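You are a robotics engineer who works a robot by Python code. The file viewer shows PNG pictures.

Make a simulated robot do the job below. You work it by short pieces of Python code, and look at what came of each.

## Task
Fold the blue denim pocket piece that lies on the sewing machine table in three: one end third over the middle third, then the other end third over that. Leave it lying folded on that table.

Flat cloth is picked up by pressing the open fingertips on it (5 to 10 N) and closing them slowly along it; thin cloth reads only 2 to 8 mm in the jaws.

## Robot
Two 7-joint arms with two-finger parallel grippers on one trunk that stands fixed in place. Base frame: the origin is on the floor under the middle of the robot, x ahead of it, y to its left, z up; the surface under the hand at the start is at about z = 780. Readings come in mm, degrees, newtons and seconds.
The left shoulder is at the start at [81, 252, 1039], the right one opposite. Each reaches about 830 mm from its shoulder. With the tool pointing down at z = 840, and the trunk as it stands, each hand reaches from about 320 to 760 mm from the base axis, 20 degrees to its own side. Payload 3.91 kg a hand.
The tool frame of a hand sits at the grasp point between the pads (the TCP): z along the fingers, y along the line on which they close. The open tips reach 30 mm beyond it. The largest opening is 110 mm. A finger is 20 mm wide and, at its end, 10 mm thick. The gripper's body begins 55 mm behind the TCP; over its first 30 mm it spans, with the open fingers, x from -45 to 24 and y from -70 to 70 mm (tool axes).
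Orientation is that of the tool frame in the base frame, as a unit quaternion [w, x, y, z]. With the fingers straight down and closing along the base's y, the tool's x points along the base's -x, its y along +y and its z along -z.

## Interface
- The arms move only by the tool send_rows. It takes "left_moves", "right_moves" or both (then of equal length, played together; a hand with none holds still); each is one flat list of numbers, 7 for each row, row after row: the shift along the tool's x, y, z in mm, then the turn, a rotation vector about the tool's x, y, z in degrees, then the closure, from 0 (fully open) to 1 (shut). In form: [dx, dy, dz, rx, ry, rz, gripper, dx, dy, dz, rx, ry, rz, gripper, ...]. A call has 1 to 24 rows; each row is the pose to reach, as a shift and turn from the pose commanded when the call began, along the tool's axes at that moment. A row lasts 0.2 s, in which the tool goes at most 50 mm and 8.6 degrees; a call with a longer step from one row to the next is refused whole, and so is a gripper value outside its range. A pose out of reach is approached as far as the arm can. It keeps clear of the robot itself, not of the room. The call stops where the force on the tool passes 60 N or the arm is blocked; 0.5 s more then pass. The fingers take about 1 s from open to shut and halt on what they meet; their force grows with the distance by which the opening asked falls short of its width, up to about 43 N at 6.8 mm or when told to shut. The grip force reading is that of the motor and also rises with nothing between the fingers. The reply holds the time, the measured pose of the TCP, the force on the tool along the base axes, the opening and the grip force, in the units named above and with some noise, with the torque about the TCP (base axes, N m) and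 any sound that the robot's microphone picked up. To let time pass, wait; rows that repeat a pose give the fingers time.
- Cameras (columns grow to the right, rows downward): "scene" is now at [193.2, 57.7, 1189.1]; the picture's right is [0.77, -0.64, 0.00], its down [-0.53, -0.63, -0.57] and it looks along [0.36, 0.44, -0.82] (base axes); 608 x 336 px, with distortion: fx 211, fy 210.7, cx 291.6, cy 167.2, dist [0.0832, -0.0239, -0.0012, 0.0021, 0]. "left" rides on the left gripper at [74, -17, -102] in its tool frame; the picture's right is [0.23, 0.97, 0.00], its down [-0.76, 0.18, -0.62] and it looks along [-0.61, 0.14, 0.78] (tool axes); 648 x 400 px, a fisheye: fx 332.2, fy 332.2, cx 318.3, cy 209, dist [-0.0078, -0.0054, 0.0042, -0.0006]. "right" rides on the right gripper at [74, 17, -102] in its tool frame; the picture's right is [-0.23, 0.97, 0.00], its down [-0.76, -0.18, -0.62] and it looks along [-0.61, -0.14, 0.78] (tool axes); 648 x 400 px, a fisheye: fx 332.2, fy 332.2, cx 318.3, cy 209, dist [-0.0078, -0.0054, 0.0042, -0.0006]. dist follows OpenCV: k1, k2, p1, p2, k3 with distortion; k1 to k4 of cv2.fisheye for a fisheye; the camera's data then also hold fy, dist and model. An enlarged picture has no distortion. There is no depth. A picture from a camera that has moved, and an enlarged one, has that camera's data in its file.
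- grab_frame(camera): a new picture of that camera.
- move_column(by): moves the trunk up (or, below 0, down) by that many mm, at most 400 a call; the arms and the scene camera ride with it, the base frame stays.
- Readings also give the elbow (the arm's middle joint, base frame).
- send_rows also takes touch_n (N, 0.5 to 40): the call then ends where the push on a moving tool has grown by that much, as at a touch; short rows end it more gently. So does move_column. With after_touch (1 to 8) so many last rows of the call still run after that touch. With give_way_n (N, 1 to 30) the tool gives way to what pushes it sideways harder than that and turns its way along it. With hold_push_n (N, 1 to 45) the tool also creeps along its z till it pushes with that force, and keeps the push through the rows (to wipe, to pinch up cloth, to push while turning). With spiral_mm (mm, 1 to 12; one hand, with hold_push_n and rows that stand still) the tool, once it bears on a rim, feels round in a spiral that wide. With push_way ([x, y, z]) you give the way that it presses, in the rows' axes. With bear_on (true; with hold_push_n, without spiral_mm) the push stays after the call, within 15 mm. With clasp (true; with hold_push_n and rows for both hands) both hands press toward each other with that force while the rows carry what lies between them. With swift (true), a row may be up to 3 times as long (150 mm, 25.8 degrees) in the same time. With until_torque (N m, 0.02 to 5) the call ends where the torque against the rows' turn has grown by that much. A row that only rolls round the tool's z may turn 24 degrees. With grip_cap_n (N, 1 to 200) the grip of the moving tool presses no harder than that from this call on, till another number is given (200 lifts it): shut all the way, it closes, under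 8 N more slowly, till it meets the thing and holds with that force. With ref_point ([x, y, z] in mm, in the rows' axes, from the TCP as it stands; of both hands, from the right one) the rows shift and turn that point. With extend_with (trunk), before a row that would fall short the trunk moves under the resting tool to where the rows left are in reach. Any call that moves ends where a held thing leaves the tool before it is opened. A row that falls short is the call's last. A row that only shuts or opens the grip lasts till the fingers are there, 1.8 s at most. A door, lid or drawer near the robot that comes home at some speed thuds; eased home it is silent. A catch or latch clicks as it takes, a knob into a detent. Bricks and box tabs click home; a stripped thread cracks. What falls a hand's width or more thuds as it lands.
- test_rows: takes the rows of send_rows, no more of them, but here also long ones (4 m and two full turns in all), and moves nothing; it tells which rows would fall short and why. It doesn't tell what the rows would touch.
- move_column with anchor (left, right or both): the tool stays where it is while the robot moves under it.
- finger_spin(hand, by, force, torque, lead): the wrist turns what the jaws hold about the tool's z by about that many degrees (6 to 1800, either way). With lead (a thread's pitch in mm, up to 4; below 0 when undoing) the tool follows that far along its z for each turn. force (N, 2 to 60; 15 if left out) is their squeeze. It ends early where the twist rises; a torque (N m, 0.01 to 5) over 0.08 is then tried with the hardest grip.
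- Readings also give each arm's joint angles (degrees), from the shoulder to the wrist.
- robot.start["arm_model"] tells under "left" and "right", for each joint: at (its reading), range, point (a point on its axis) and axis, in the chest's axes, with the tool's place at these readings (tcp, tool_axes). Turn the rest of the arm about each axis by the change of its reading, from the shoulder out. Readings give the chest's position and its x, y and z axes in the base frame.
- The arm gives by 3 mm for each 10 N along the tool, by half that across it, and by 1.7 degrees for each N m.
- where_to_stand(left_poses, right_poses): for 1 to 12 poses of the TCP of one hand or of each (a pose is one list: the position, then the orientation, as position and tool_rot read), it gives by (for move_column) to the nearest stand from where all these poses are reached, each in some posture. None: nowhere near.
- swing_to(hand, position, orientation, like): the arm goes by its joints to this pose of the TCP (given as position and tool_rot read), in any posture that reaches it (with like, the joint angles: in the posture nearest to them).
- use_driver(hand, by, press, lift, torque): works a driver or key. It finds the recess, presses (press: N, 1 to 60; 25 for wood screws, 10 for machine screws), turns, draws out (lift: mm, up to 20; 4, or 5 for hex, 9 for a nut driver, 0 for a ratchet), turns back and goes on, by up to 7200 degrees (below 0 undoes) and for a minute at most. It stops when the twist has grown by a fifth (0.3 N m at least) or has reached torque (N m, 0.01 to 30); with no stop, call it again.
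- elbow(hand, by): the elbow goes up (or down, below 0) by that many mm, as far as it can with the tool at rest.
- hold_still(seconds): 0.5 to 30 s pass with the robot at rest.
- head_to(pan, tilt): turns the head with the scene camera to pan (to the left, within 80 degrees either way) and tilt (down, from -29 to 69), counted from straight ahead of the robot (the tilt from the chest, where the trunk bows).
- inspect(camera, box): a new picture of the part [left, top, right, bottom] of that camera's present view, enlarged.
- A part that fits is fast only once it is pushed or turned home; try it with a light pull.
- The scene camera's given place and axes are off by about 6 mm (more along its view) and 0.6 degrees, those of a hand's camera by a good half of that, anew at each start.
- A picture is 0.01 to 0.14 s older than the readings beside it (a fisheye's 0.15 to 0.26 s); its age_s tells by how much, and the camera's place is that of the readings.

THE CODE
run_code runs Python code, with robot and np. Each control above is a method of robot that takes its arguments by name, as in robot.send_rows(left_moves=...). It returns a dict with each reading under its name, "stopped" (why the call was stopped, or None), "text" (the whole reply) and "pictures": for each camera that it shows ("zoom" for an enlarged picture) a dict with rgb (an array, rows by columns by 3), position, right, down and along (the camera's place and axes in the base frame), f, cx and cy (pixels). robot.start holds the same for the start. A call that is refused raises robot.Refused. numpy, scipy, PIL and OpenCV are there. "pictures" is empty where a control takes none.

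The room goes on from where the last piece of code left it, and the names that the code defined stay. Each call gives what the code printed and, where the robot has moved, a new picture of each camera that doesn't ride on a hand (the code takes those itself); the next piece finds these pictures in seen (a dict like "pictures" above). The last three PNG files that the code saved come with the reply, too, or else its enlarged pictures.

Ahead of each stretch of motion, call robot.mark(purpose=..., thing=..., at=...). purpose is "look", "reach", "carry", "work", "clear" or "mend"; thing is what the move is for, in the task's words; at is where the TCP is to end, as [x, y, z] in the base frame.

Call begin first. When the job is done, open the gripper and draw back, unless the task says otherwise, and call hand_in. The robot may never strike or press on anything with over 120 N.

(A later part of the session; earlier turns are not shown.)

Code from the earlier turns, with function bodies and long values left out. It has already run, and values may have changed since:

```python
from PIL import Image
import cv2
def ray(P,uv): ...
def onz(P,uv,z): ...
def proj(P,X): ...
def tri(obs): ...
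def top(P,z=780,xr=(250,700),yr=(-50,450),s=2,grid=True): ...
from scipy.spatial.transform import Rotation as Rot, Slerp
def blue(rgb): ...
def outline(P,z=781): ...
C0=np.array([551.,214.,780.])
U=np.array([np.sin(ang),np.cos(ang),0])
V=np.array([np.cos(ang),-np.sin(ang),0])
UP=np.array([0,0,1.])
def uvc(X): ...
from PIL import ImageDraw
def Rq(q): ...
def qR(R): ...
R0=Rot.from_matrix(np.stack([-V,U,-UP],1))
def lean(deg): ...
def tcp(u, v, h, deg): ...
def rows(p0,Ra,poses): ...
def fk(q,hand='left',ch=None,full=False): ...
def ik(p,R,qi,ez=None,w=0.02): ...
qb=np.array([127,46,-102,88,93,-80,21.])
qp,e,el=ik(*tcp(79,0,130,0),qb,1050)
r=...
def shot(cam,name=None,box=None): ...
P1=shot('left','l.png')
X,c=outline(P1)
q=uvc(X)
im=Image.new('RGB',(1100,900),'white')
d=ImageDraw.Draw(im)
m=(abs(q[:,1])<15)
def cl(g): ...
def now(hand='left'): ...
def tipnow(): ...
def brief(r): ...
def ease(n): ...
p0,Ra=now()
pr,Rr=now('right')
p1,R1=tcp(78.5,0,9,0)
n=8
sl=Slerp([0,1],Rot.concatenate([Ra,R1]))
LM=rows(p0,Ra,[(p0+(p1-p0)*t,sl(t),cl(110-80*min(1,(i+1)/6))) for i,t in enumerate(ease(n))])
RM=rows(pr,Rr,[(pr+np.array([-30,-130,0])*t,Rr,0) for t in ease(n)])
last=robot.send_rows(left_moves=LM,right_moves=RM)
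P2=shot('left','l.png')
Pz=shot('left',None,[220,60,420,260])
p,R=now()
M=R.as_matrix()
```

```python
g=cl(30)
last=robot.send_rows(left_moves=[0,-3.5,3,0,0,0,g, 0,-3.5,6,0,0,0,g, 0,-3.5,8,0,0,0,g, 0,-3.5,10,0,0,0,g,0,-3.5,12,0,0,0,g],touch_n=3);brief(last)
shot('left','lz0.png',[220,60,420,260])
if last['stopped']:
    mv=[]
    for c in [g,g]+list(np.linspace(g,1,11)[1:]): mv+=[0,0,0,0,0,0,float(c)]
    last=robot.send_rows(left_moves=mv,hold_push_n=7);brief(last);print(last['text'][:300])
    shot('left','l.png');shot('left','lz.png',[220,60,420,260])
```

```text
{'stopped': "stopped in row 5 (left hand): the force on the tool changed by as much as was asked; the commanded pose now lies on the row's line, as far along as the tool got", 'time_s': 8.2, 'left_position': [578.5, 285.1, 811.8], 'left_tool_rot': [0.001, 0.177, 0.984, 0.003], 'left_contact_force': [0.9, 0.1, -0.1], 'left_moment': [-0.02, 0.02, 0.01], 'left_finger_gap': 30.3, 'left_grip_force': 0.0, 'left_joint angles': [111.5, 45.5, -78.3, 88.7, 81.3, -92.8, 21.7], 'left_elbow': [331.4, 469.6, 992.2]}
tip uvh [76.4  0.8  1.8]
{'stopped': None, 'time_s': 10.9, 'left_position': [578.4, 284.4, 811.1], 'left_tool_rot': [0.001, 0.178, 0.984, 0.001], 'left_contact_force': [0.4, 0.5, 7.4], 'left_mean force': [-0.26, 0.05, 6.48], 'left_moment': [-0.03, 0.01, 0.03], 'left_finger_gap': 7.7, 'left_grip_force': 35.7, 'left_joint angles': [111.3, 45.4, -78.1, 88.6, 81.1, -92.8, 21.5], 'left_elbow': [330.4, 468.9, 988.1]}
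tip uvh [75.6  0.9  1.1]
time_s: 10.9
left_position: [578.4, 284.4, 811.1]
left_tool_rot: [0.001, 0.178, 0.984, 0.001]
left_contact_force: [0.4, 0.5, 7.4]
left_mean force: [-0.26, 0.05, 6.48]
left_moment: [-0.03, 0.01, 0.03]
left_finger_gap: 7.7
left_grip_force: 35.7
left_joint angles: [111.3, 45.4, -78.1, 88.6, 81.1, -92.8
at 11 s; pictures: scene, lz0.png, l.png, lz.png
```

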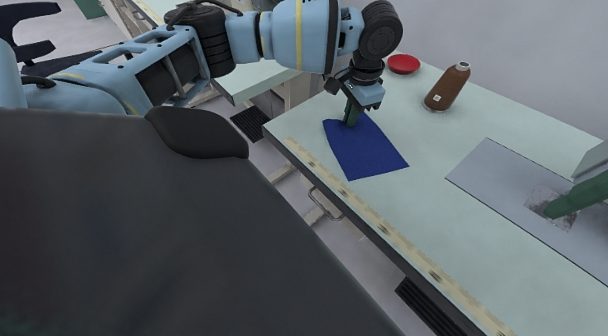

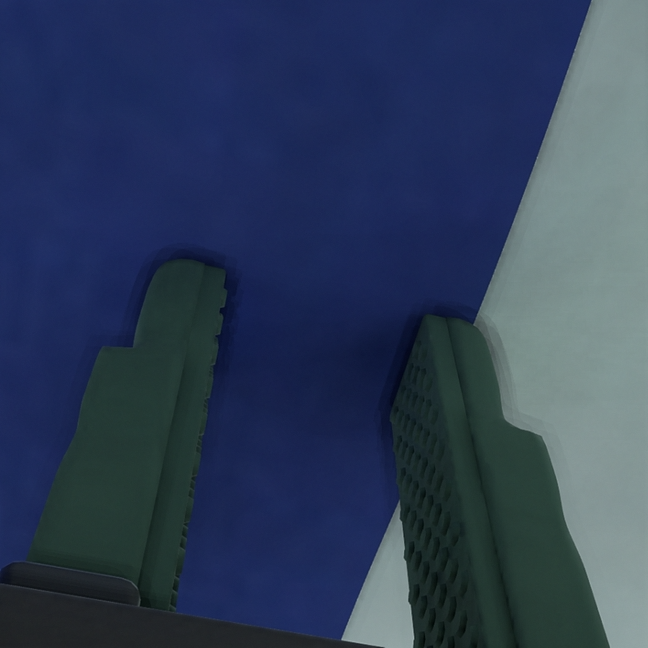

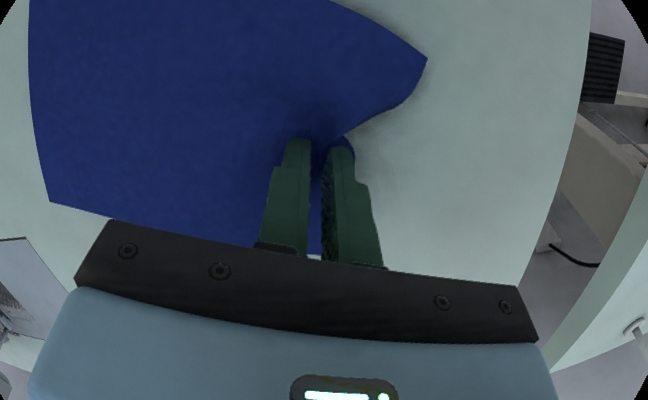

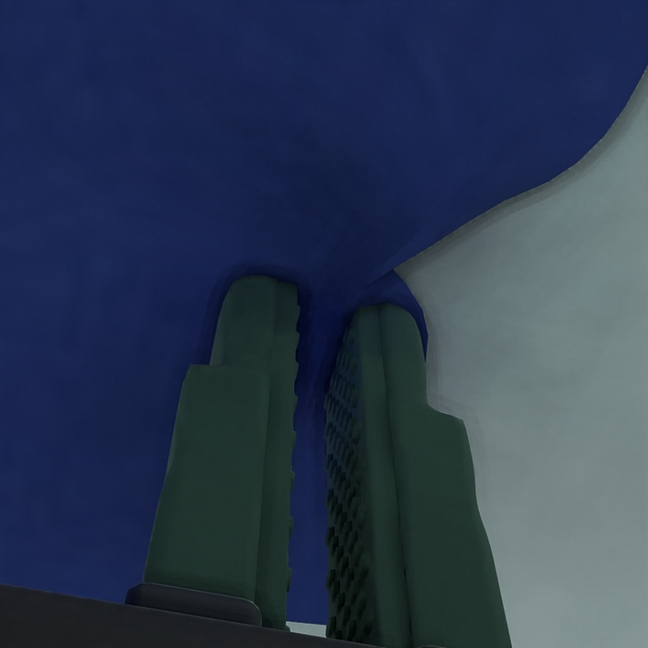

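```python
A=shot('scene','a.png',[305,95,425,195]);B=shot('right','b.png',[490,10,648,180]);Cc=shot('left')
def topuv(P,h=1,ur=(-130,130),vr=(-110,110),s=3):
    us=np.arange(ur[1],ur[0],-1/s);vs=np.arange(vr[1],vr[0],-1/s);UU,VV=np.meshgrid(us,vs)
    X=C0+UU.ravel()[:,None]*U+VV.ravel()[:,None]*V+h*UP
    uv=proj(P,X).astype(np.float32)
    im=cv2.remap(P['rgb'],uv[:,0].reshape(UU.shape),uv[:,1].reshape(UU.shape),cv2.INTER_LINEAR)
    im=(255*(im/255.)**0.7).astype(np.uint8)
    for u in range(-120,121,20):
        c=int((ur[1]-u)*s);cv2.putText(im,str(u),(c-10,14),0,.4,(255,0,0))
        for v in range(-100,101,25): cv2.drawMarker(im,(c,int((vr[1]-v)*s)),(255,128,0),cv2.MARKER_CROSS,5)
    for v in range(-100,101,25): cv2.putText(im,str(v),(0,int((vr[1]-v)*s)+4),0,.4,(255,0,0))
    return im
Image.fromarray(np.hstack([topuv(A),topuv(Cc)])).save('t.png')
```

```text
at 11 s; pictures: a.png, b.png, t.png
```

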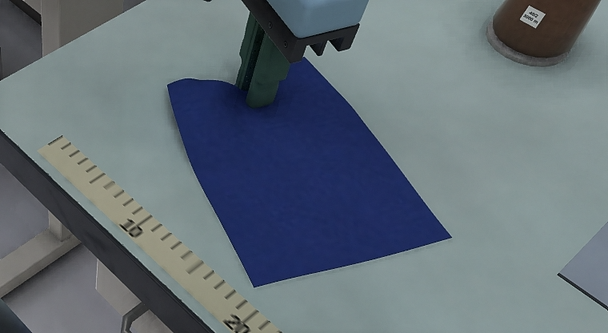

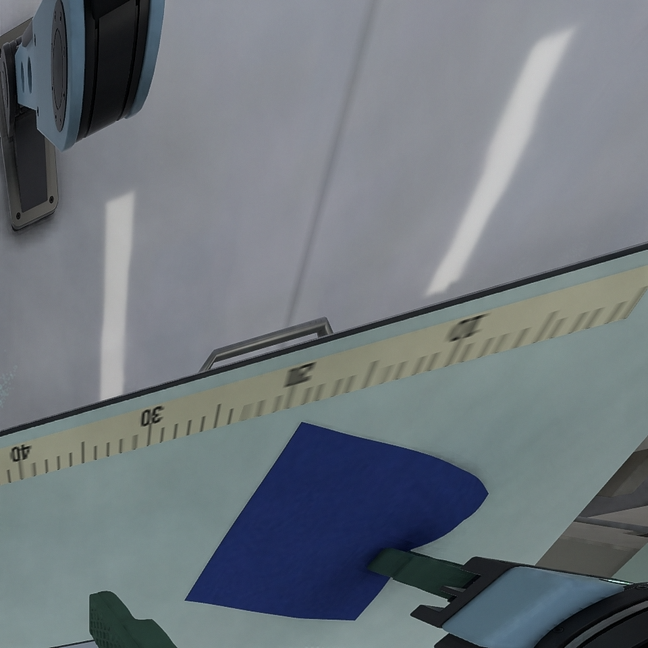

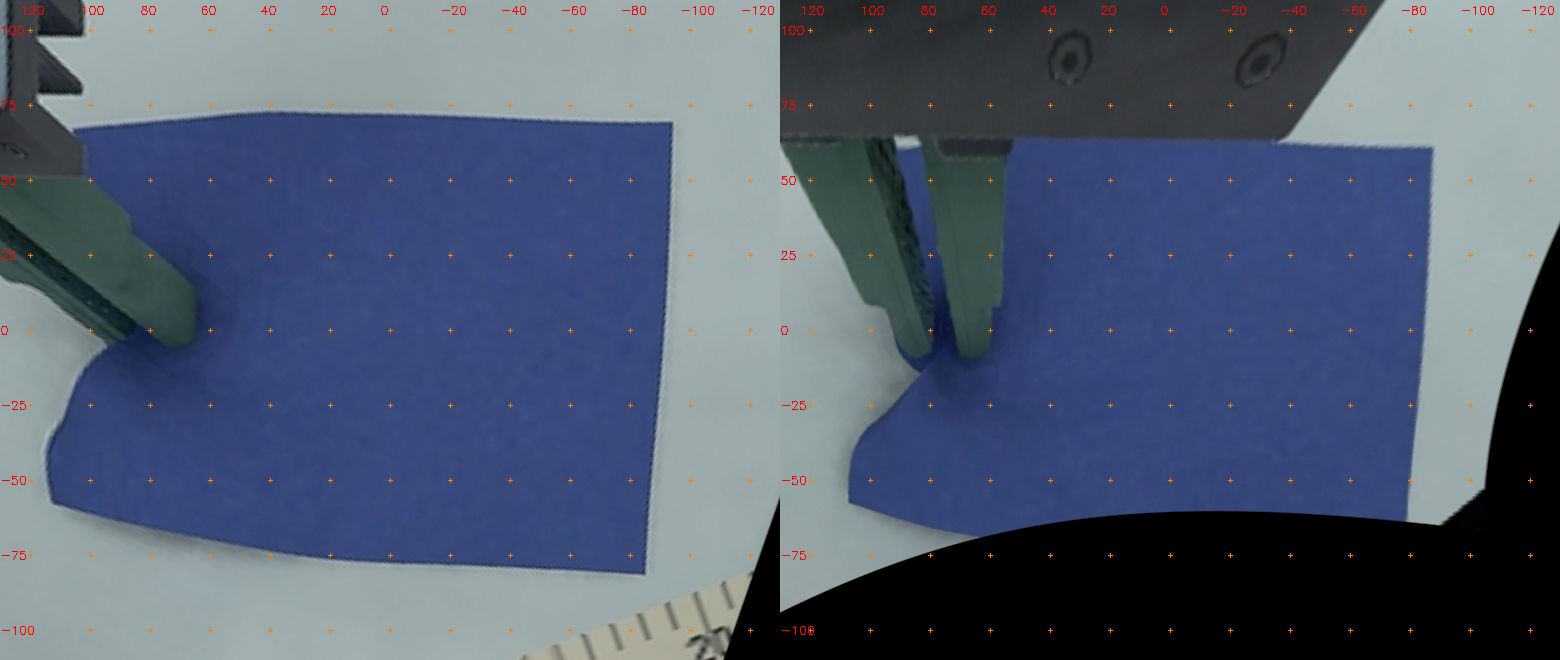

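```python
from scipy.interpolate import CubicSpline, PchipInterpolator
def pose(u,v,h,ln,yaw=0):
    R=Rot.from_rotvec(np.radians(yaw)*UP)*lean(ln);return C0+u*U+v*V+h*UP-30*R.as_matrix()[:,2],R
def path(W,n,sm=0.5):
    W=np.array(W,float);d=np.r_[0,np.cumsum(np.sqrt((np.diff(W[:,:3],axis=0)**2).sum(1)+(1.5*np.diff(W[:,3]))**2+(0.3*np.diff(W[:,5]))**2))]
    f=PchipInterpolator(d/d[-1],W);t=sm*ease(n)+(1-sm)*np.arange(1,n+1)/n
    return [(*pose(*w[:5]),cl(w[5])) for w in f(t)]
W=[(75.6,.9,1.1,0,0,0),(72,.7,15,-5,-.5,0),(63,.3,29,-12,-1,0),(50,-.3,38,-21,-1.5,0),(35,-1,39,-29,-2,0),(23,-1.5,33,-36,-2.5,0),(16,-1.8,25,-40,-2.5,0)]
mv=rows(*now(),path(W,16))
t=robot.test_rows(left_moves=mv)['text'];print(t)
if 'every row' in t:
    robot.mark(purpose='work',thing='fold the left end third of the denim pocket piece over the middle third',at=[float(x) for x in pose(*W[-1][:5])[0]])
    last=robot.send_rows(left_moves=mv);brief(last)
    A=shot('scene','a.png',[305,95,425,195]);Cc=shot('left','l.png');B=shot('right','b.png',[500,30,640,170])
```

```text
every row is in reach
{'stopped': None, 'time_s': 14.5, 'left_position': [546.9, 212.2, 824.1], 'left_tool_rot': [0.07, 0.188, 0.921, 0.335], 'left_contact_force': [1.2, -0.4, 0.3], 'left_moment': [-0.03, 0.0, -0.03], 'left_finger_gap': 2.0, 'left_grip_force': 11.0, 'left_joint angles': [128.7, 26.5, -108.5, 101.9, 66.5, -105.1, 51.7], 'left_elbow': [389.8, 375.1, 1058.1]}
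tip uvh [16.1 -2.3 21.1]
at 15 s; pictures: scene, a.png, l.png, b.png
```

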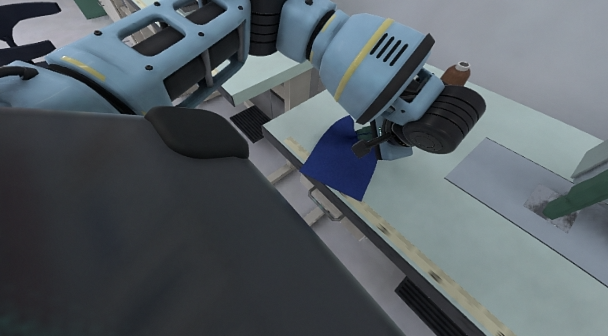

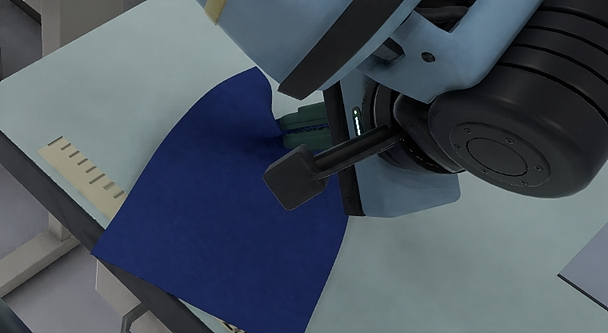

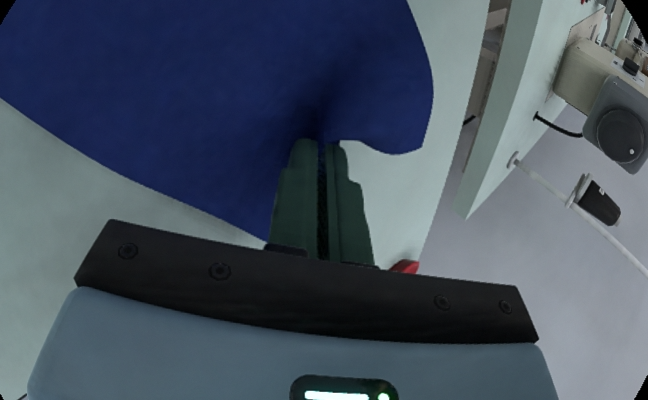

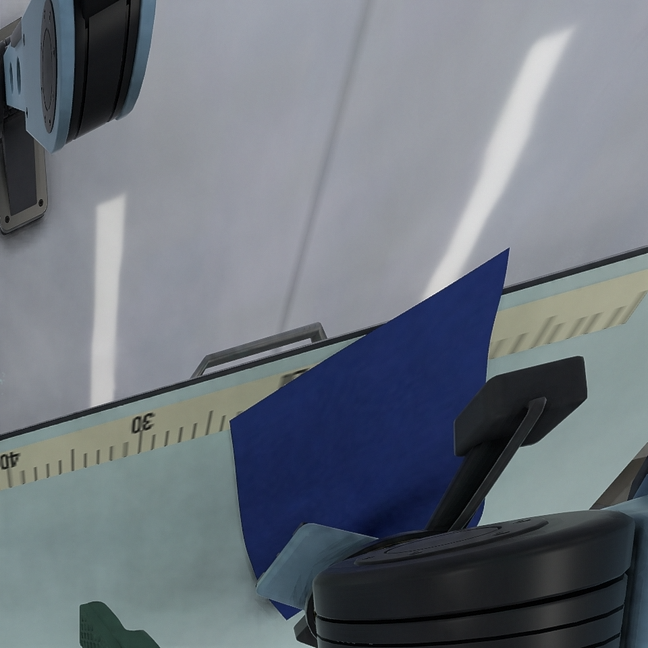

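```python
S=shot('scene','a.png',[285,100,405,215])
Image.fromarray(top(S,xr=(340,680),yr=(50,400),s=2.4)).save('t.png')
shot('left','lz.png',[220,60,440,260]);
print(last['text'])
```

```text
time_s: 14.5
left_position: [546.9, 212.2, 824.1]
left_tool_rot: [0.07, 0.188, 0.921, 0.335]
left_contact_force: [1.2, -0.4, 0.3]
left_moment: [-0.03, 0.0, -0.03]
left_finger_gap: 2.0
left_grip_force: 11.0
left_joint angles: [128.7, 26.5, -108.5, 101.9, 66.5, -105.1, 51.7]
left_elbow: [389.8, 375.1, 1058.1]
right_position: [467.9, -101.3, 989.6]
right_tool_rot: [0.0, -0.001, 1.0, 0.0]
right_contact_force: [0.3, 0.0, 0.4]
right_moment: [0.04, 0.0, 0.0]
right_finger_gap: 109.9
right_grip_force: 0.2
right_joint angles: [138.6, 29.5, -83.9, 104.9, -73.7, 99.4, -102.6]
right_elbow: [373.7, -391.6, 1119.2]
left joints allow a turn about the tool's z of: [230.0, -120.0]
trunk travel left (down, up): [-300.0, 214.0]
chest position: [63.2, -0.5, 1050.8]
chest axes: [[0.8332, -0.0001, -0.553], [0.0, 1.0, -0.0001], [0.553, 0.0, 0.8332]]
head pan, tilt: [50.2, 55.4]
at 15 s; pictures: a.png, t.png, lz.png
```

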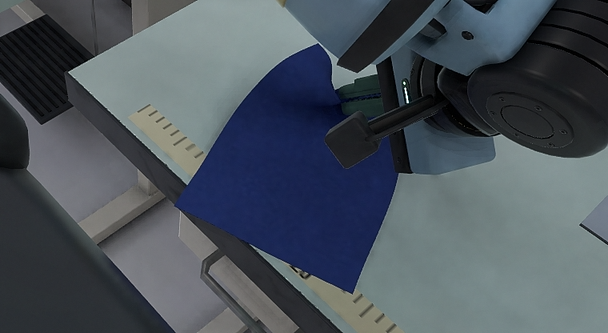

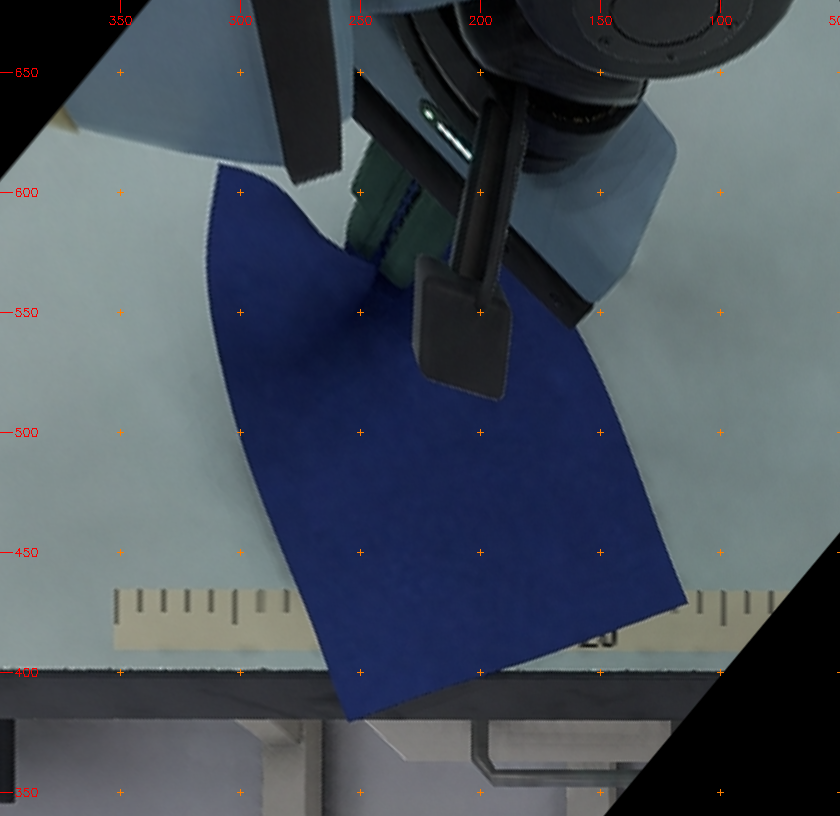

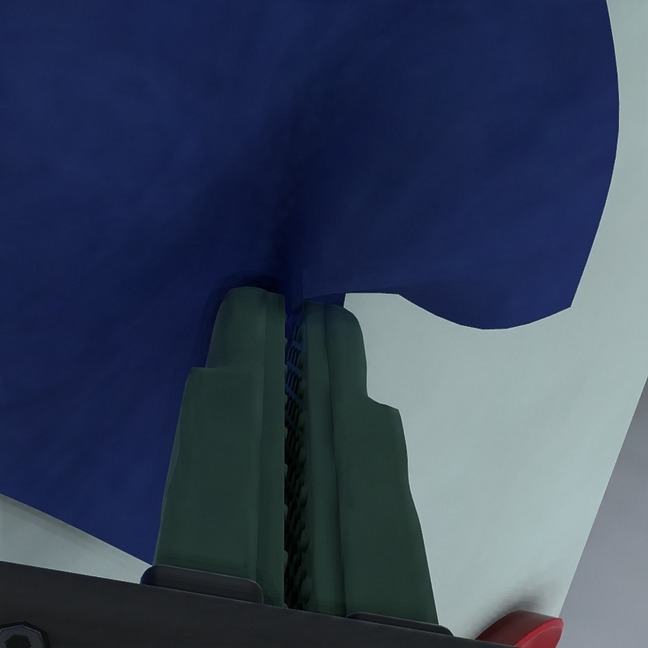

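```python
Pl=shot('left');Pr=shot('right')
print('A',tri([(S,(318,43)),(Pl,(422,149))]))
print('B',tri([(S,(174,206)),(B,(509,248))]))
print('C',tri([(S,(353,294)),(B,(230,421))]))
print('D',onz(B,[(288,619)],781),onz(B,[(288,619)],795))
# edge A->B by epipolar matching between scene zoom and left/right cams
def cont(P):
    g=blue(P['rgb']);m=(cv2.GaussianBlur(g,(0,0),0.7)>0.35).astype(np.uint8)
    cs,_=cv2.findContours(m,cv2.RETR_EXTERNAL,cv2.CHAIN_APPROX_NONE);return max(cs,key=cv2.contourArea)[:,0,:]
for uv in [(432,100),(430,60),(420,25),(408,2)]:
    zs=np.arange(780,880,1.);X=np.array([onz(Pl,uv,z)[0] for z in zs]);pp=proj(S,X);c=cont(S)
    c=c[(c[:,0]<318)&(c[:,1]<206)]
    dd=np.linalg.norm(pp[:,None]-c[None],axis=2).min(1);i=dd.argmin();print(uv,X[i].round(0),dd[i].round(1))
def gam(P): return (255*(P['rgb']/255.)**0.55).astype(np.uint8)
Image.fromarray(gam(shot('left',None,[250,0,470,190]))).save('lz.png')
Image.fromarray(gam(shot('scene',None,[320,110,380,155]))).save('a.png')
Image.fromarray(gam(shot('right',None,[520,60,610,160]))).save('b.png')
```

```text
A (array([570.43144151, 284.17926108, 820.01196651]), [0.7, 0.7])
B (array([384.64602525, 259.96164473, 769.74934327]), [0.7, 0.7])
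C (array([433.36743549, 114.45855667, 774.82532533]), [1.2, 1.2])
D [[620.8216762  216.07968245 781.        ]] [[610.61669406 202.44664322 795.        ]]
(432, 100) [543. 292. 816.] 0.6
(430, 60) [522. 293. 811.] 0.7
(420, 25) [506. 293. 803.] 0.3
(408, 2) [497. 295. 794.] 0.3
at 15 s; pictures: lz.png, a.png, b.png
```

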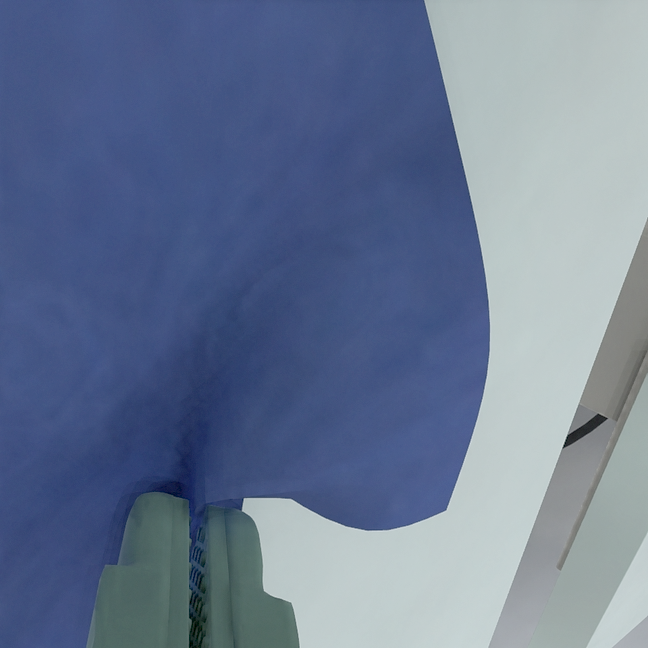

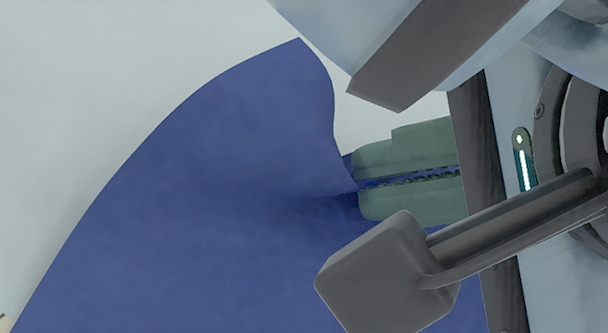

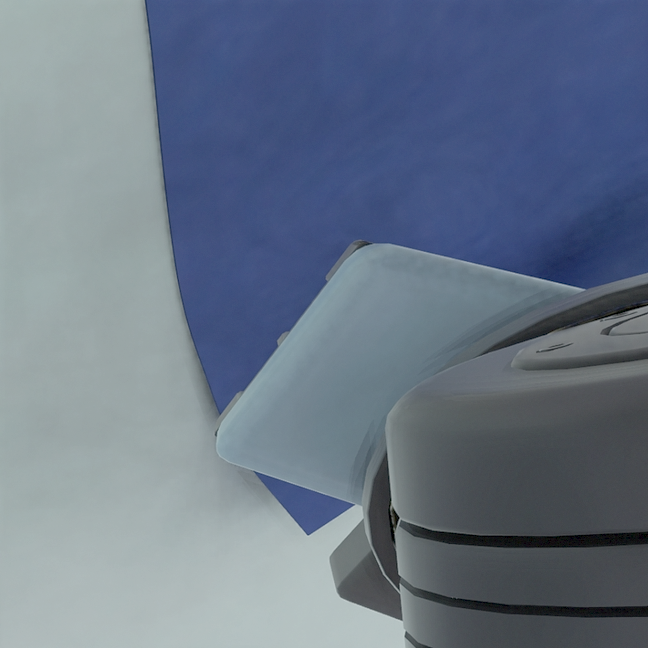

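```python
W=[(16.1,-2.3,21.1,-40,-2.5,0),(35,0,35,-28,-2,0),(62,4,52,-13,-1,0),(85,8,65,0,0,0)]
mv=rows(*now(),path(W,12))
t=robot.test_rows(left_moves=mv)['text'];print(t)
if 'every row' in t:
    robot.mark(purpose='mend',thing='draw the denim pocket piece back from the table edge',at=[float(x) for x in pose(*W[-1][:5])[0]])
    last=robot.send_rows(left_moves=mv);brief(last)
    A=shot('scene',None,[295,90,425,205]);Cc=shot('left');B=shot('right',None,[520,30,645,170])
    for P,n in((A,'a'),(Cc,'l'),(B,'b')):Image.fromarray(gam(P)).save(n+'.png')
```

```text
every row is in reach
{'stopped': None, 'time_s': 17.3, 'left_position': [589.4, 291.0, 875.3], 'left_tool_rot': [-0.001, 0.182, 0.983, 0.001], 'left_contact_force': [-0.7, -0.6, -0.3], 'left_moment': [0.0, 0.03, -0.01], 'left_finger_gap': 1.9, 'left_grip_force': 11.1, 'left_joint angles': [129.6, 45.3, -94.6, 85.8, 94.2, -90.2, 19.5], 'left_elbow': [336.5, 467.1, 1062.2]}
tip uvh [85.6  8.8 65.3]
at 18 s; pictures: scene, a.png, l.png, b.png
```

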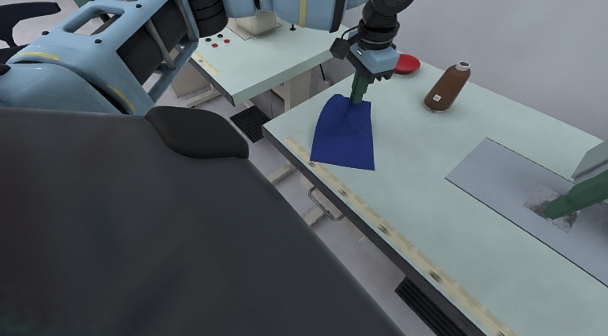

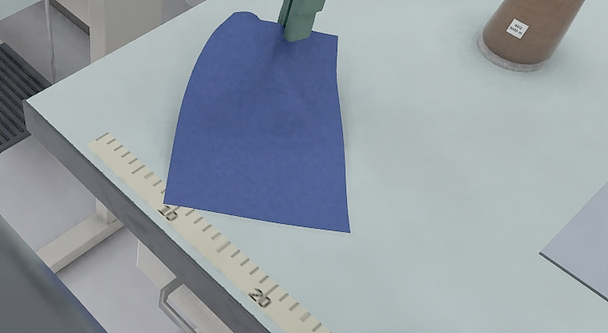

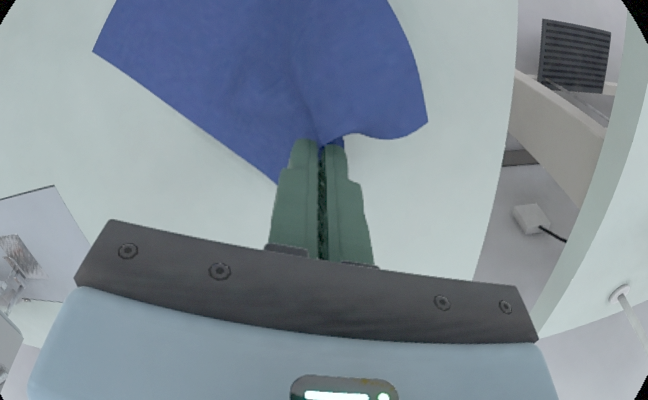

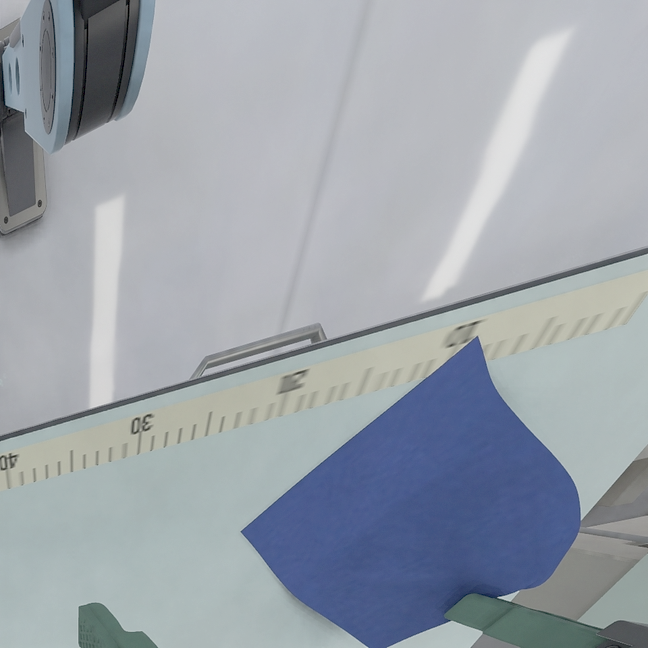

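```python
B=shot('right',None,[520,50,648,215]);Image.fromarray(gam(B)).save('b.png')
print('A',tri([(A,(239,12)),(Cc,(428,122))]))
print('C',tri([(A,(350,233)),(Cc,(93,50))]))
print('B',onz(A,(163,204),781),'C',onz(A,(350,233),781))
HA,HB,HC=A,B,Cc
import os,shutil;print(os.cpu_count(),shutil.which('gcc'),shutil.which('cc'))
Image.fromarray(gam(shot('scene',None,[305,85,385,140]))).save('a.png')
```

```text
A (array([572.25112489, 339.00543122, 849.29374331]), [1.3, 1.3])
C (array([513.36642846, 145.67927467, 777.76862609]), [2.1, 2.1])
B [[417.93105263 260.46448727 781.        ]] C [[512.99455466 144.02048387 781.        ]]
2 None None
at 18 s; pictures: b.png, a.png
```

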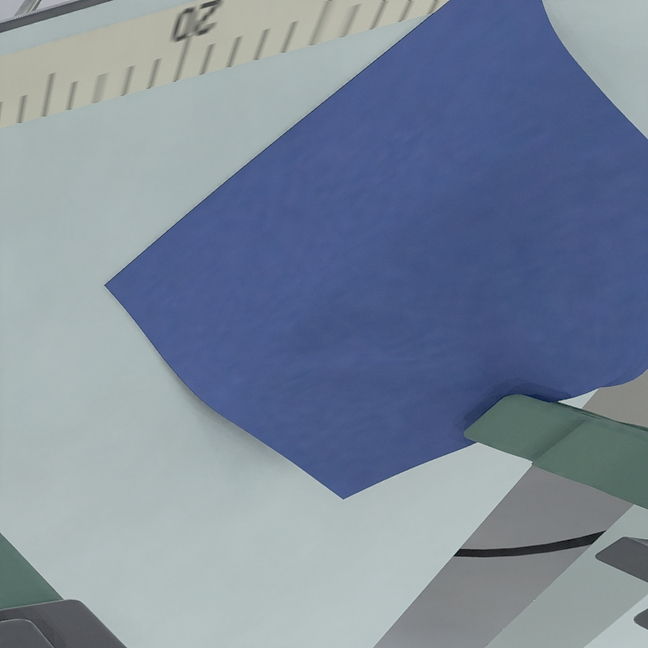

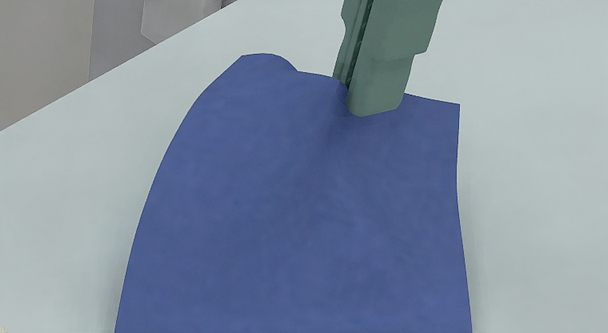

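```python
S1=shot('scene',None,[300,88,390,178]);R1=shot('right',None,[535,55,648,195])
print(S1['rgb'].shape,R1['rgb'].shape)
Image.fromarray(gam(S1)).save('a.png');Image.fromarray(gam(R1)).save('b.png')
Image.fromarray(gam(shot('left',None,[250,20,450,200]))).save('lz.png')
```

```text
(333, 608, 3) (648, 648, 3)
at 18 s; pictures: a.png, b.png, lz.png
```

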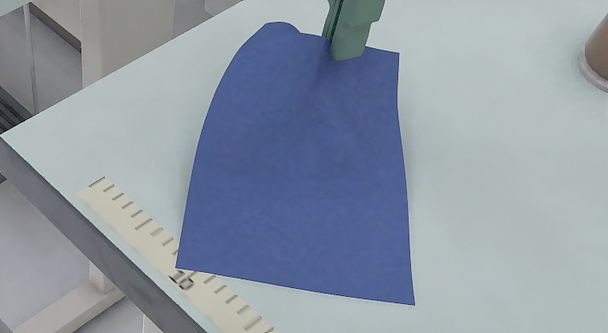

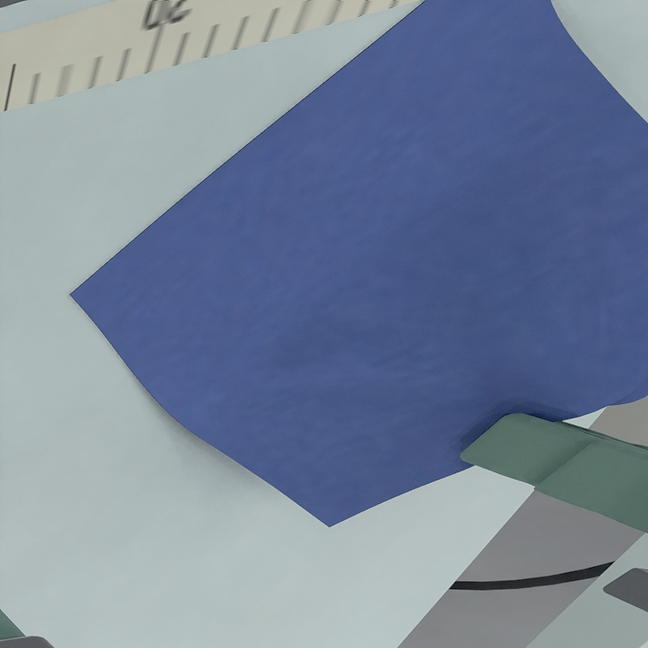

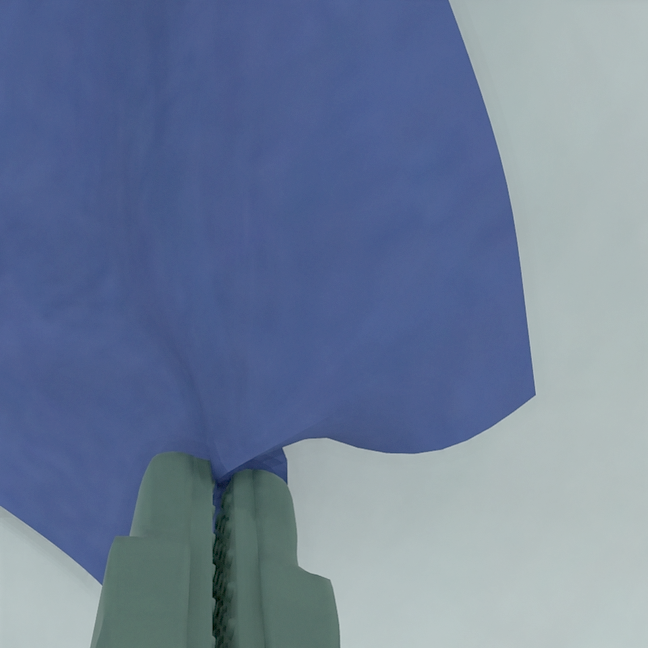

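```python
def seg(P,a,b,via):
    c=cont(P);f=lambda p:int(np.linalg.norm(c-np.array(p),axis=1).argmin());i,j,k=f(a),f(b),f(via);n=len(c)
    fw=[(i+t)%n for t in range((j-i)%n+1)]
    return c[fw] if k in fw else c[[(i-t)%n for t in range((i-j)%n+1)]]
def match(Pa,ca,Pb,cb,step=12):
    out=[]
    for uv in ca[::step]:
        zs=np.arange(772,880,.5);d=ray(Pa,uv)[0];X=Pa['position']+d*((zs-Pa['position'][2])/d[2])[:,None]
        dd=np.linalg.norm(proj(Pb,X)[:,None]-cb[None],axis=2).min(1);i=dd.argmin()
        if dd[i]<2:out.append(X[i])
    return np.array(out)
far=match(R1,seg(R1,(70,294),(330,526),(180,425)),S1,seg(S1,(415,305),(399,53),(403,150)),15)
print('far');s_=np.r_[0,np.cumsum(np.linalg.norm(np.diff(far,axis=0),axis=1))];print(np.c_[s_,far].round(0))
near=match(S1,seg(S1,(176,267),(266,23),(200,140)),HB,seg(HB,(478,337),(545,580),(560,460)),12)
print('near');s_=np.r_[0,np.cumsum(np.linalg.norm(np.diff(near,axis=0),axis=1))];print(np.c_[s_,near].round(0))
```

```text
far
[[  0. 519. 147. 776.]
 [ 12. 527. 155. 776.]
 [ 23. 536. 162. 776.]
 [ 35. 545. 170. 776.]
 [ 47. 554. 178. 776.]
 [ 59. 563. 186. 776.]
 [ 71. 572. 194. 777.]
 [ 84. 582. 202. 778.]
 [ 98. 592. 212. 779.]
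 [110. 600. 221. 780.]
 [120. 606. 227. 784.]
 [130. 612. 235. 786.]
 [139. 617. 241. 790.]
 [150. 625. 250. 792.]
 [159. 629. 255. 796.]
 [168. 636. 262. 799.]
 [177. 640. 267. 804.]
 [186. 646. 273. 808.]
 [195. 651. 278. 812.]]
near
[[  0. 446. 284. 774.]
 [ 10. 453. 290. 776.]
 [ 19. 460. 296. 778.]
 [ 28. 467. 302. 780.]
 [ 37. 473. 306. 784.]
 [ 46. 480. 311. 788.]
 [ 55. 486. 316. 792.]
 [ 63. 492. 320. 796.]
 [ 72. 498. 324. 801.]
 [ 83. 507. 330. 802.]
 [ 95. 517. 336. 803.]
 [107. 528. 343. 804.]
 [119. 538. 349. 805.]
 [131. 548. 354. 807.]
 [142. 558. 357. 810.]
 [153. 569. 361. 814.]
 [165. 578. 360. 820.]
 [241. 635. 395. 782.]]
at 18 s; pictures: none, as the robot has not moved
```

```python
def frame(cx,cy,deg):
    global C0,U,V,R0
    a=np.radians(deg);C0=np.array([cx,cy,780.]);U=np.array([np.sin(a),np.cos(a),0]);V=np.array([np.cos(a),-np.sin(a),0]);R0=Rot.from_matrix(np.stack([-V,U,-UP],1))
for fr in [(551,214,20.6),(530,200,0),(530,170,0),(530,140,0),(540,170,20)]:
    frame(*fr)
    for ln in (0,20,35):
        Rp=[(*pose(-80,0,80,0),.7),(*pose(-80,0,2,0),.7),(*pose(-50,0,60,ln*.5),1),(*pose(10,0,25,ln),1)]
        Lp=[(np.array([520,480,950.]),lean(20),0)]*4
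        t=robot.test_rows(left_moves=rows(*now(),Lp),right_moves=rows(*now('right'),Rp))['text'];print(fr,ln,t[:200])
frame(551,214,20.6)
```

```text
(551, 214, 20.6) 0 right hand would fall short: row 3, 4 (row 3: the arm would meet the robot's body; short by 55.0 mm and 0.0 degrees; no clear posture reaches the last pose from here; it does with the tool turned by [
(551, 214, 20.6) 20 right hand would fall short: row 3, 4 (row 3: the arm would meet the robot's body; short by 64.0 mm and 9.0 degrees; no clear posture reaches the last pose from here; with extend_with the robot looks 
(551, 214, 20.6) 35 right hand would fall short: row 3, 4 (row 3: the arm would meet the robot's body; short by 66.0 mm and 17.0 degrees; no clear posture reaches the last pose from here; with extend_with the robot looks
(530, 200, 0) 0 right hand would fall short: row 3, 4 (row 3: the arm would meet the robot's body; short by 33.0 mm and 0.0 degrees; no clear posture reaches the last pose from here; it does with the tool turned by [
(530, 200, 0) 20 right hand would fall short: row 3, 4 (row 3: the arm would meet the robot's body; short by 52.0 mm and 8.0 degrees; no clear posture reaches the last pose from here; with extend_with the robot looks 
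(530, 200, 0) 35 right hand would fall short: row 3, 4 (row 3: the arm would meet the robot's body; short by 57.0 mm and 15.0 degrees; no clear posture reaches the last pose from here; with extend_with the robot looks
(530, 170, 0) 0 right hand would fall short: row 4 (row 4: the arm would meet the robot's body; short by 54.0 mm and 0.0 degrees; no clear posture reaches the last pose from here; it does with the tool turned by [15.
(530, 170, 0) 20 right hand would fall short: row 3, 4 (row 3: the arm would meet the robot's body; short by 24.0 mm and 4.0 degrees; no clear posture reaches the last pose from here; with extend_with the robot looks 
(530, 170, 0) 35 right hand would fall short: row 3, 4 (row 3: the arm would meet the robot's body; short by 37.0 mm and 10.0 degrees; no clear posture reaches the last pose from here; with extend_with the robot looks
(530, 140, 0) 0 right hand would fall short: row 4 (row 4: the arm would meet the robot's body; short by 17.0 mm and 0.0 degrees; no clear posture reaches the last pose from here; it does with the tool turned by [15.
(530, 140, 0) 20 right hand would fall short: row 4 (row 4: the arm would meet the robot's body; short by 74.0 mm and 10.0 degrees; no clear posture reaches the last pose from here; it does with the tool turned by [30
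(530, 140, 0) 35 right hand would fall short: row 3, 4 (row 3: the arm would meet the robot's body; short by 19.0 mm and 5.0 degrees; no clear posture reaches the last pose from here; with extend_with the robot looks 
(540, 170, 20) 0 right hand would fall short: row 4 (row 4: the arm would meet the robot's body; short by 57.0 mm and 0.0 degrees; no clear posture reaches the last pose from here; it does with the tool turned by [14.
(540, 170, 20) 20 right hand would fall short: row 3, 4 (row 3: the arm would meet the robot's body; short by 26.0 mm and 4.0 degrees; no clear posture reaches the last pose from here; with extend_with the robot looks 
(540, 170, 20) 35 right hand would fall short: row 3, 4 (row 3: the arm would meet the robot's body; short by 39.0 mm and 10.0 degrees; no clear posture reaches the last pose from here; with extend_with the robot looks
at 18 s; pictures: scene
```

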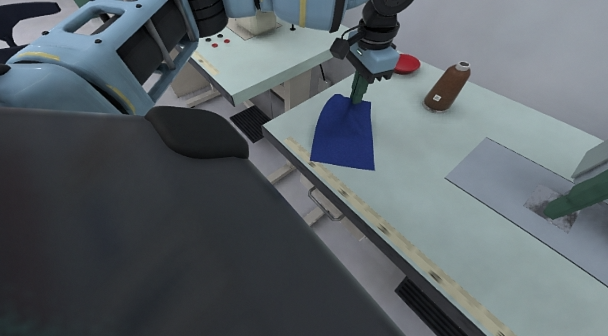

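```python
W=[(85.6,8.8,65.3,0,0,0),(86,8,58,0,18,0),(86,6,35,0,32,0),(88,4,7,0,36,0)]
def path(W,n,sm=0.5):
    W=np.array(W,float);d=np.r_[0,np.cumsum(np.sqrt((np.diff(W[:,:3],axis=0)**2).sum(1)+(1.5*np.diff(W[:,3]))**2+(1.5*np.diff(W[:,4]))**2+(0.3*np.diff(W[:,5]))**2))]
    f=PchipInterpolator(d/d[-1],W);t=sm*ease(n)+(1-sm)*np.arange(1,n+1)/n
    return [(*pose(*w[:5]),cl(w[5])) for w in f(t)]
def go(W,n,purpose,thing,**kw):
    global last
    mv=rows(*now(),path(W,n));t=robot.test_rows(left_moves=mv)['text']
    if 'every row' not in t: print('NOT RUN',t);return False
    robot.mark(purpose=purpose,thing=thing,at=[float(x) for x in pose(*W[-1][:5])[0]])
    last=robot.send_rows(left_moves=mv,**kw);brief(last);return True
def look():
    global A,B,Cc
    A=shot('scene',None,[295,90,425,205]);Cc=shot('left');B=shot('right',None,[500,20,648,190])
    for P,n in((A,'a'),(Cc,'l'),(B,'b')):Image.fromarray(gam(P)).save(n+'.png')
go(W,12,'mend','lay the denim pocket piece straight on the table again');look()
```

```text
{'stopped': None, 'time_s': 20.5, 'left_position': [584.2, 295.4, 819.4], 'left_tool_rot': [-0.001, -0.138, 0.99, 0.001], 'left_contact_force': [1.3, 0.2, 2.6], 'left_moment': [-0.02, 0.05, 0.02], 'left_finger_gap': 1.9, 'left_grip_force': 10.2, 'left_joint angles': [124.1, 46.0, -96.1, 86.5, 90.7, -84.6, 56.3], 'left_elbow': [336.6, 470.8, 1036.7]}
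tip uvh [87.9  2.4  9.4]
at 21 s; pictures: scene, a.png, l.png, b.png
```

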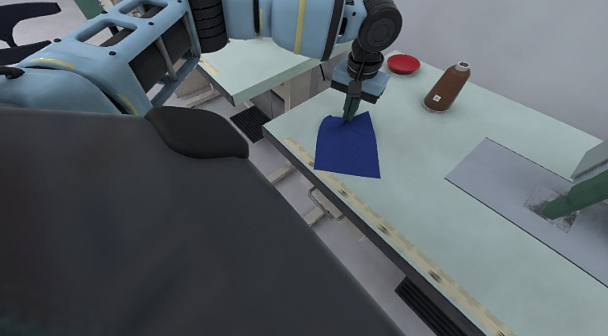

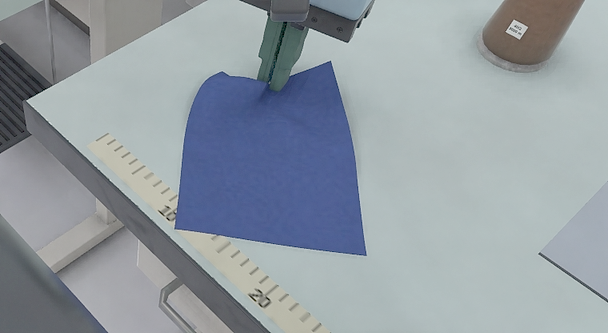

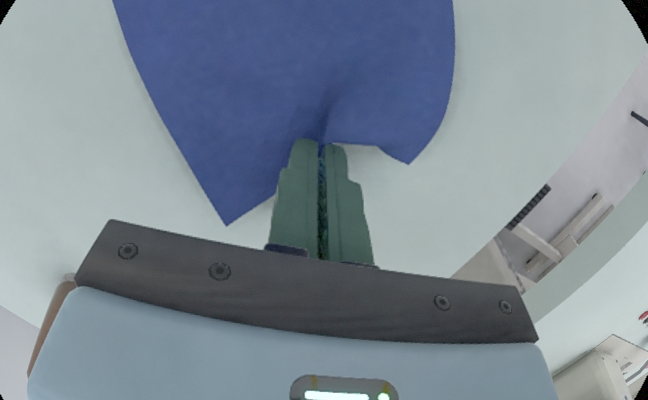

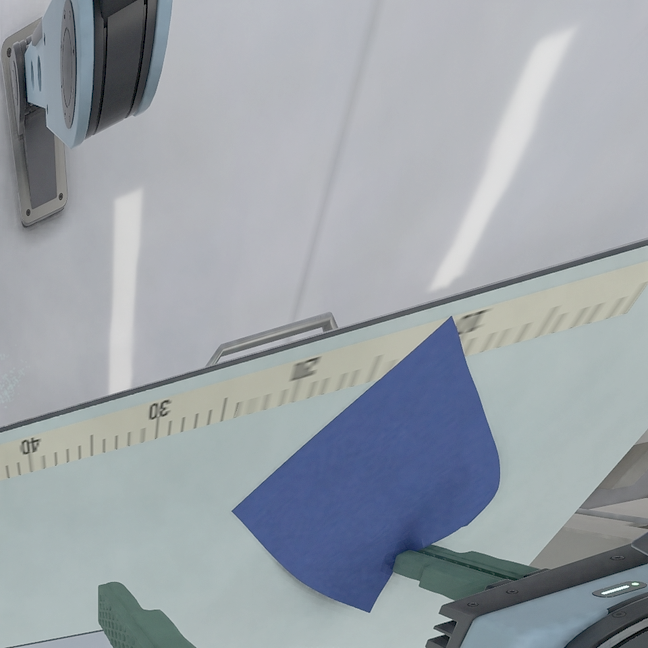

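```python
def enh(P):
    b=cv2.GaussianBlur(P['rgb'].astype(np.float32).sum(2),(0,0),1.2);m=blue(P['rgb'])>0.35
    lo,hi=np.percentile(b[m],[1,99.5]);o=np.clip((b-lo)/(hi-lo),0,1)*255
    out=P['rgb'].copy();out[m]=o[m,None].astype(np.uint8);return out
E1=shot('left',None,[290,60,470,200]);E2=shot('left',None,[180,90,340,240]);E3=shot('scene',None,[312,105,382,145])
Image.fromarray(enh(E1)).save('a.png');Image.fromarray(enh(E2)).save('b.png');Image.fromarray(enh(E3)).save('c.png')
print(onz(A,[(175,228),(366,255)],781))
print('A',tri([(A,(222,71)),(Cc,(409,164))]),'D',tri([(A,(331,61)),(Cc,(226,225))]))
```

```text
[[409.38467703 237.09687318 781.        ]
 [506.3705931  123.28168902 781.        ]]
A (array([567.16558785, 337.3567056 , 784.54502868]), [2.3, 2.3]) D (array([626.40877808, 267.78950285, 809.91497313]), [2.9, 2.9])
at 21 s; pictures: a.png, b.png, c.png
```

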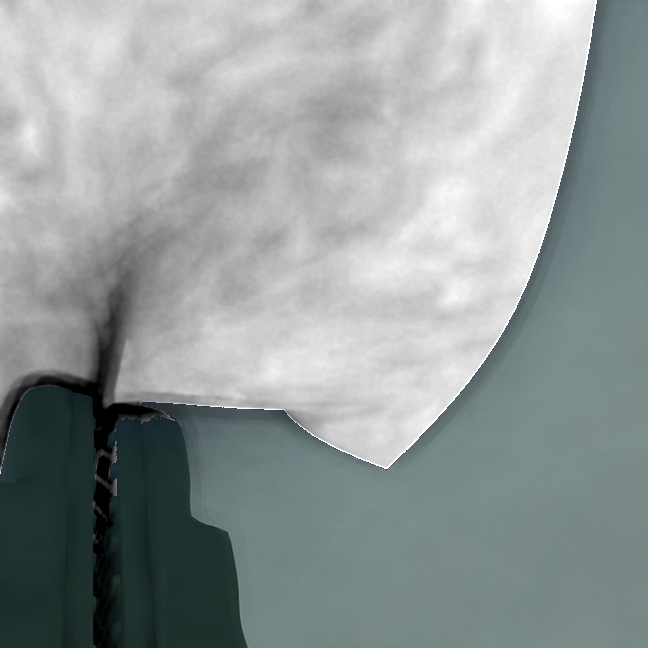

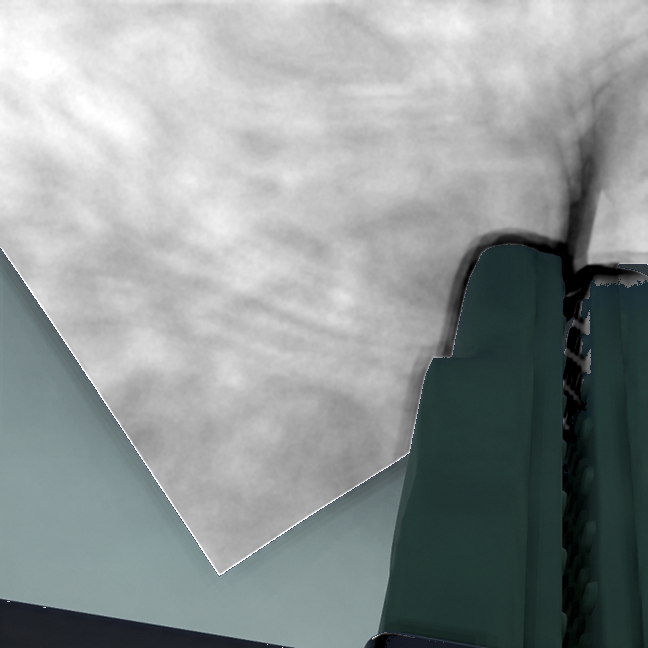

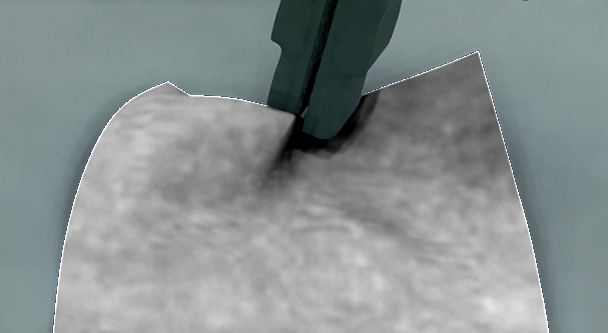

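```python
W=[(87.9,2.4,9.4,0,36,2),(87.9,2.4,10,0,36,30),(86,1,25,0,28,40),(80,-3,50,0,10,40)]
go(W,9,'mend','let go of the denim pocket piece to grip it anew');look()
Image.fromarray(top(A,xr=(380,700),yr=(60,420),s=2.4)).save('b.png')
```

```text
{'stopped': None, 'time_s': 22.6, 'left_position': [576.3, 290.5, 857.2], 'left_tool_rot': [0.001, 0.092, 0.996, 0.0], 'left_contact_force': [0.5, 0.4, -0.1], 'left_moment': [0.01, 0.02, 0.0], 'left_finger_gap': 40.0, 'left_grip_force': 0.0, 'left_joint angles': [128.2, 46.9, -95.2, 89.5, 93.0, -88.0, 31.7], 'left_elbow': [331.0, 476.8, 1054.5]}
tip uvh [80.5 -3.2 47.2]
at 23 s; pictures: scene, a.png, l.png, b.png
```

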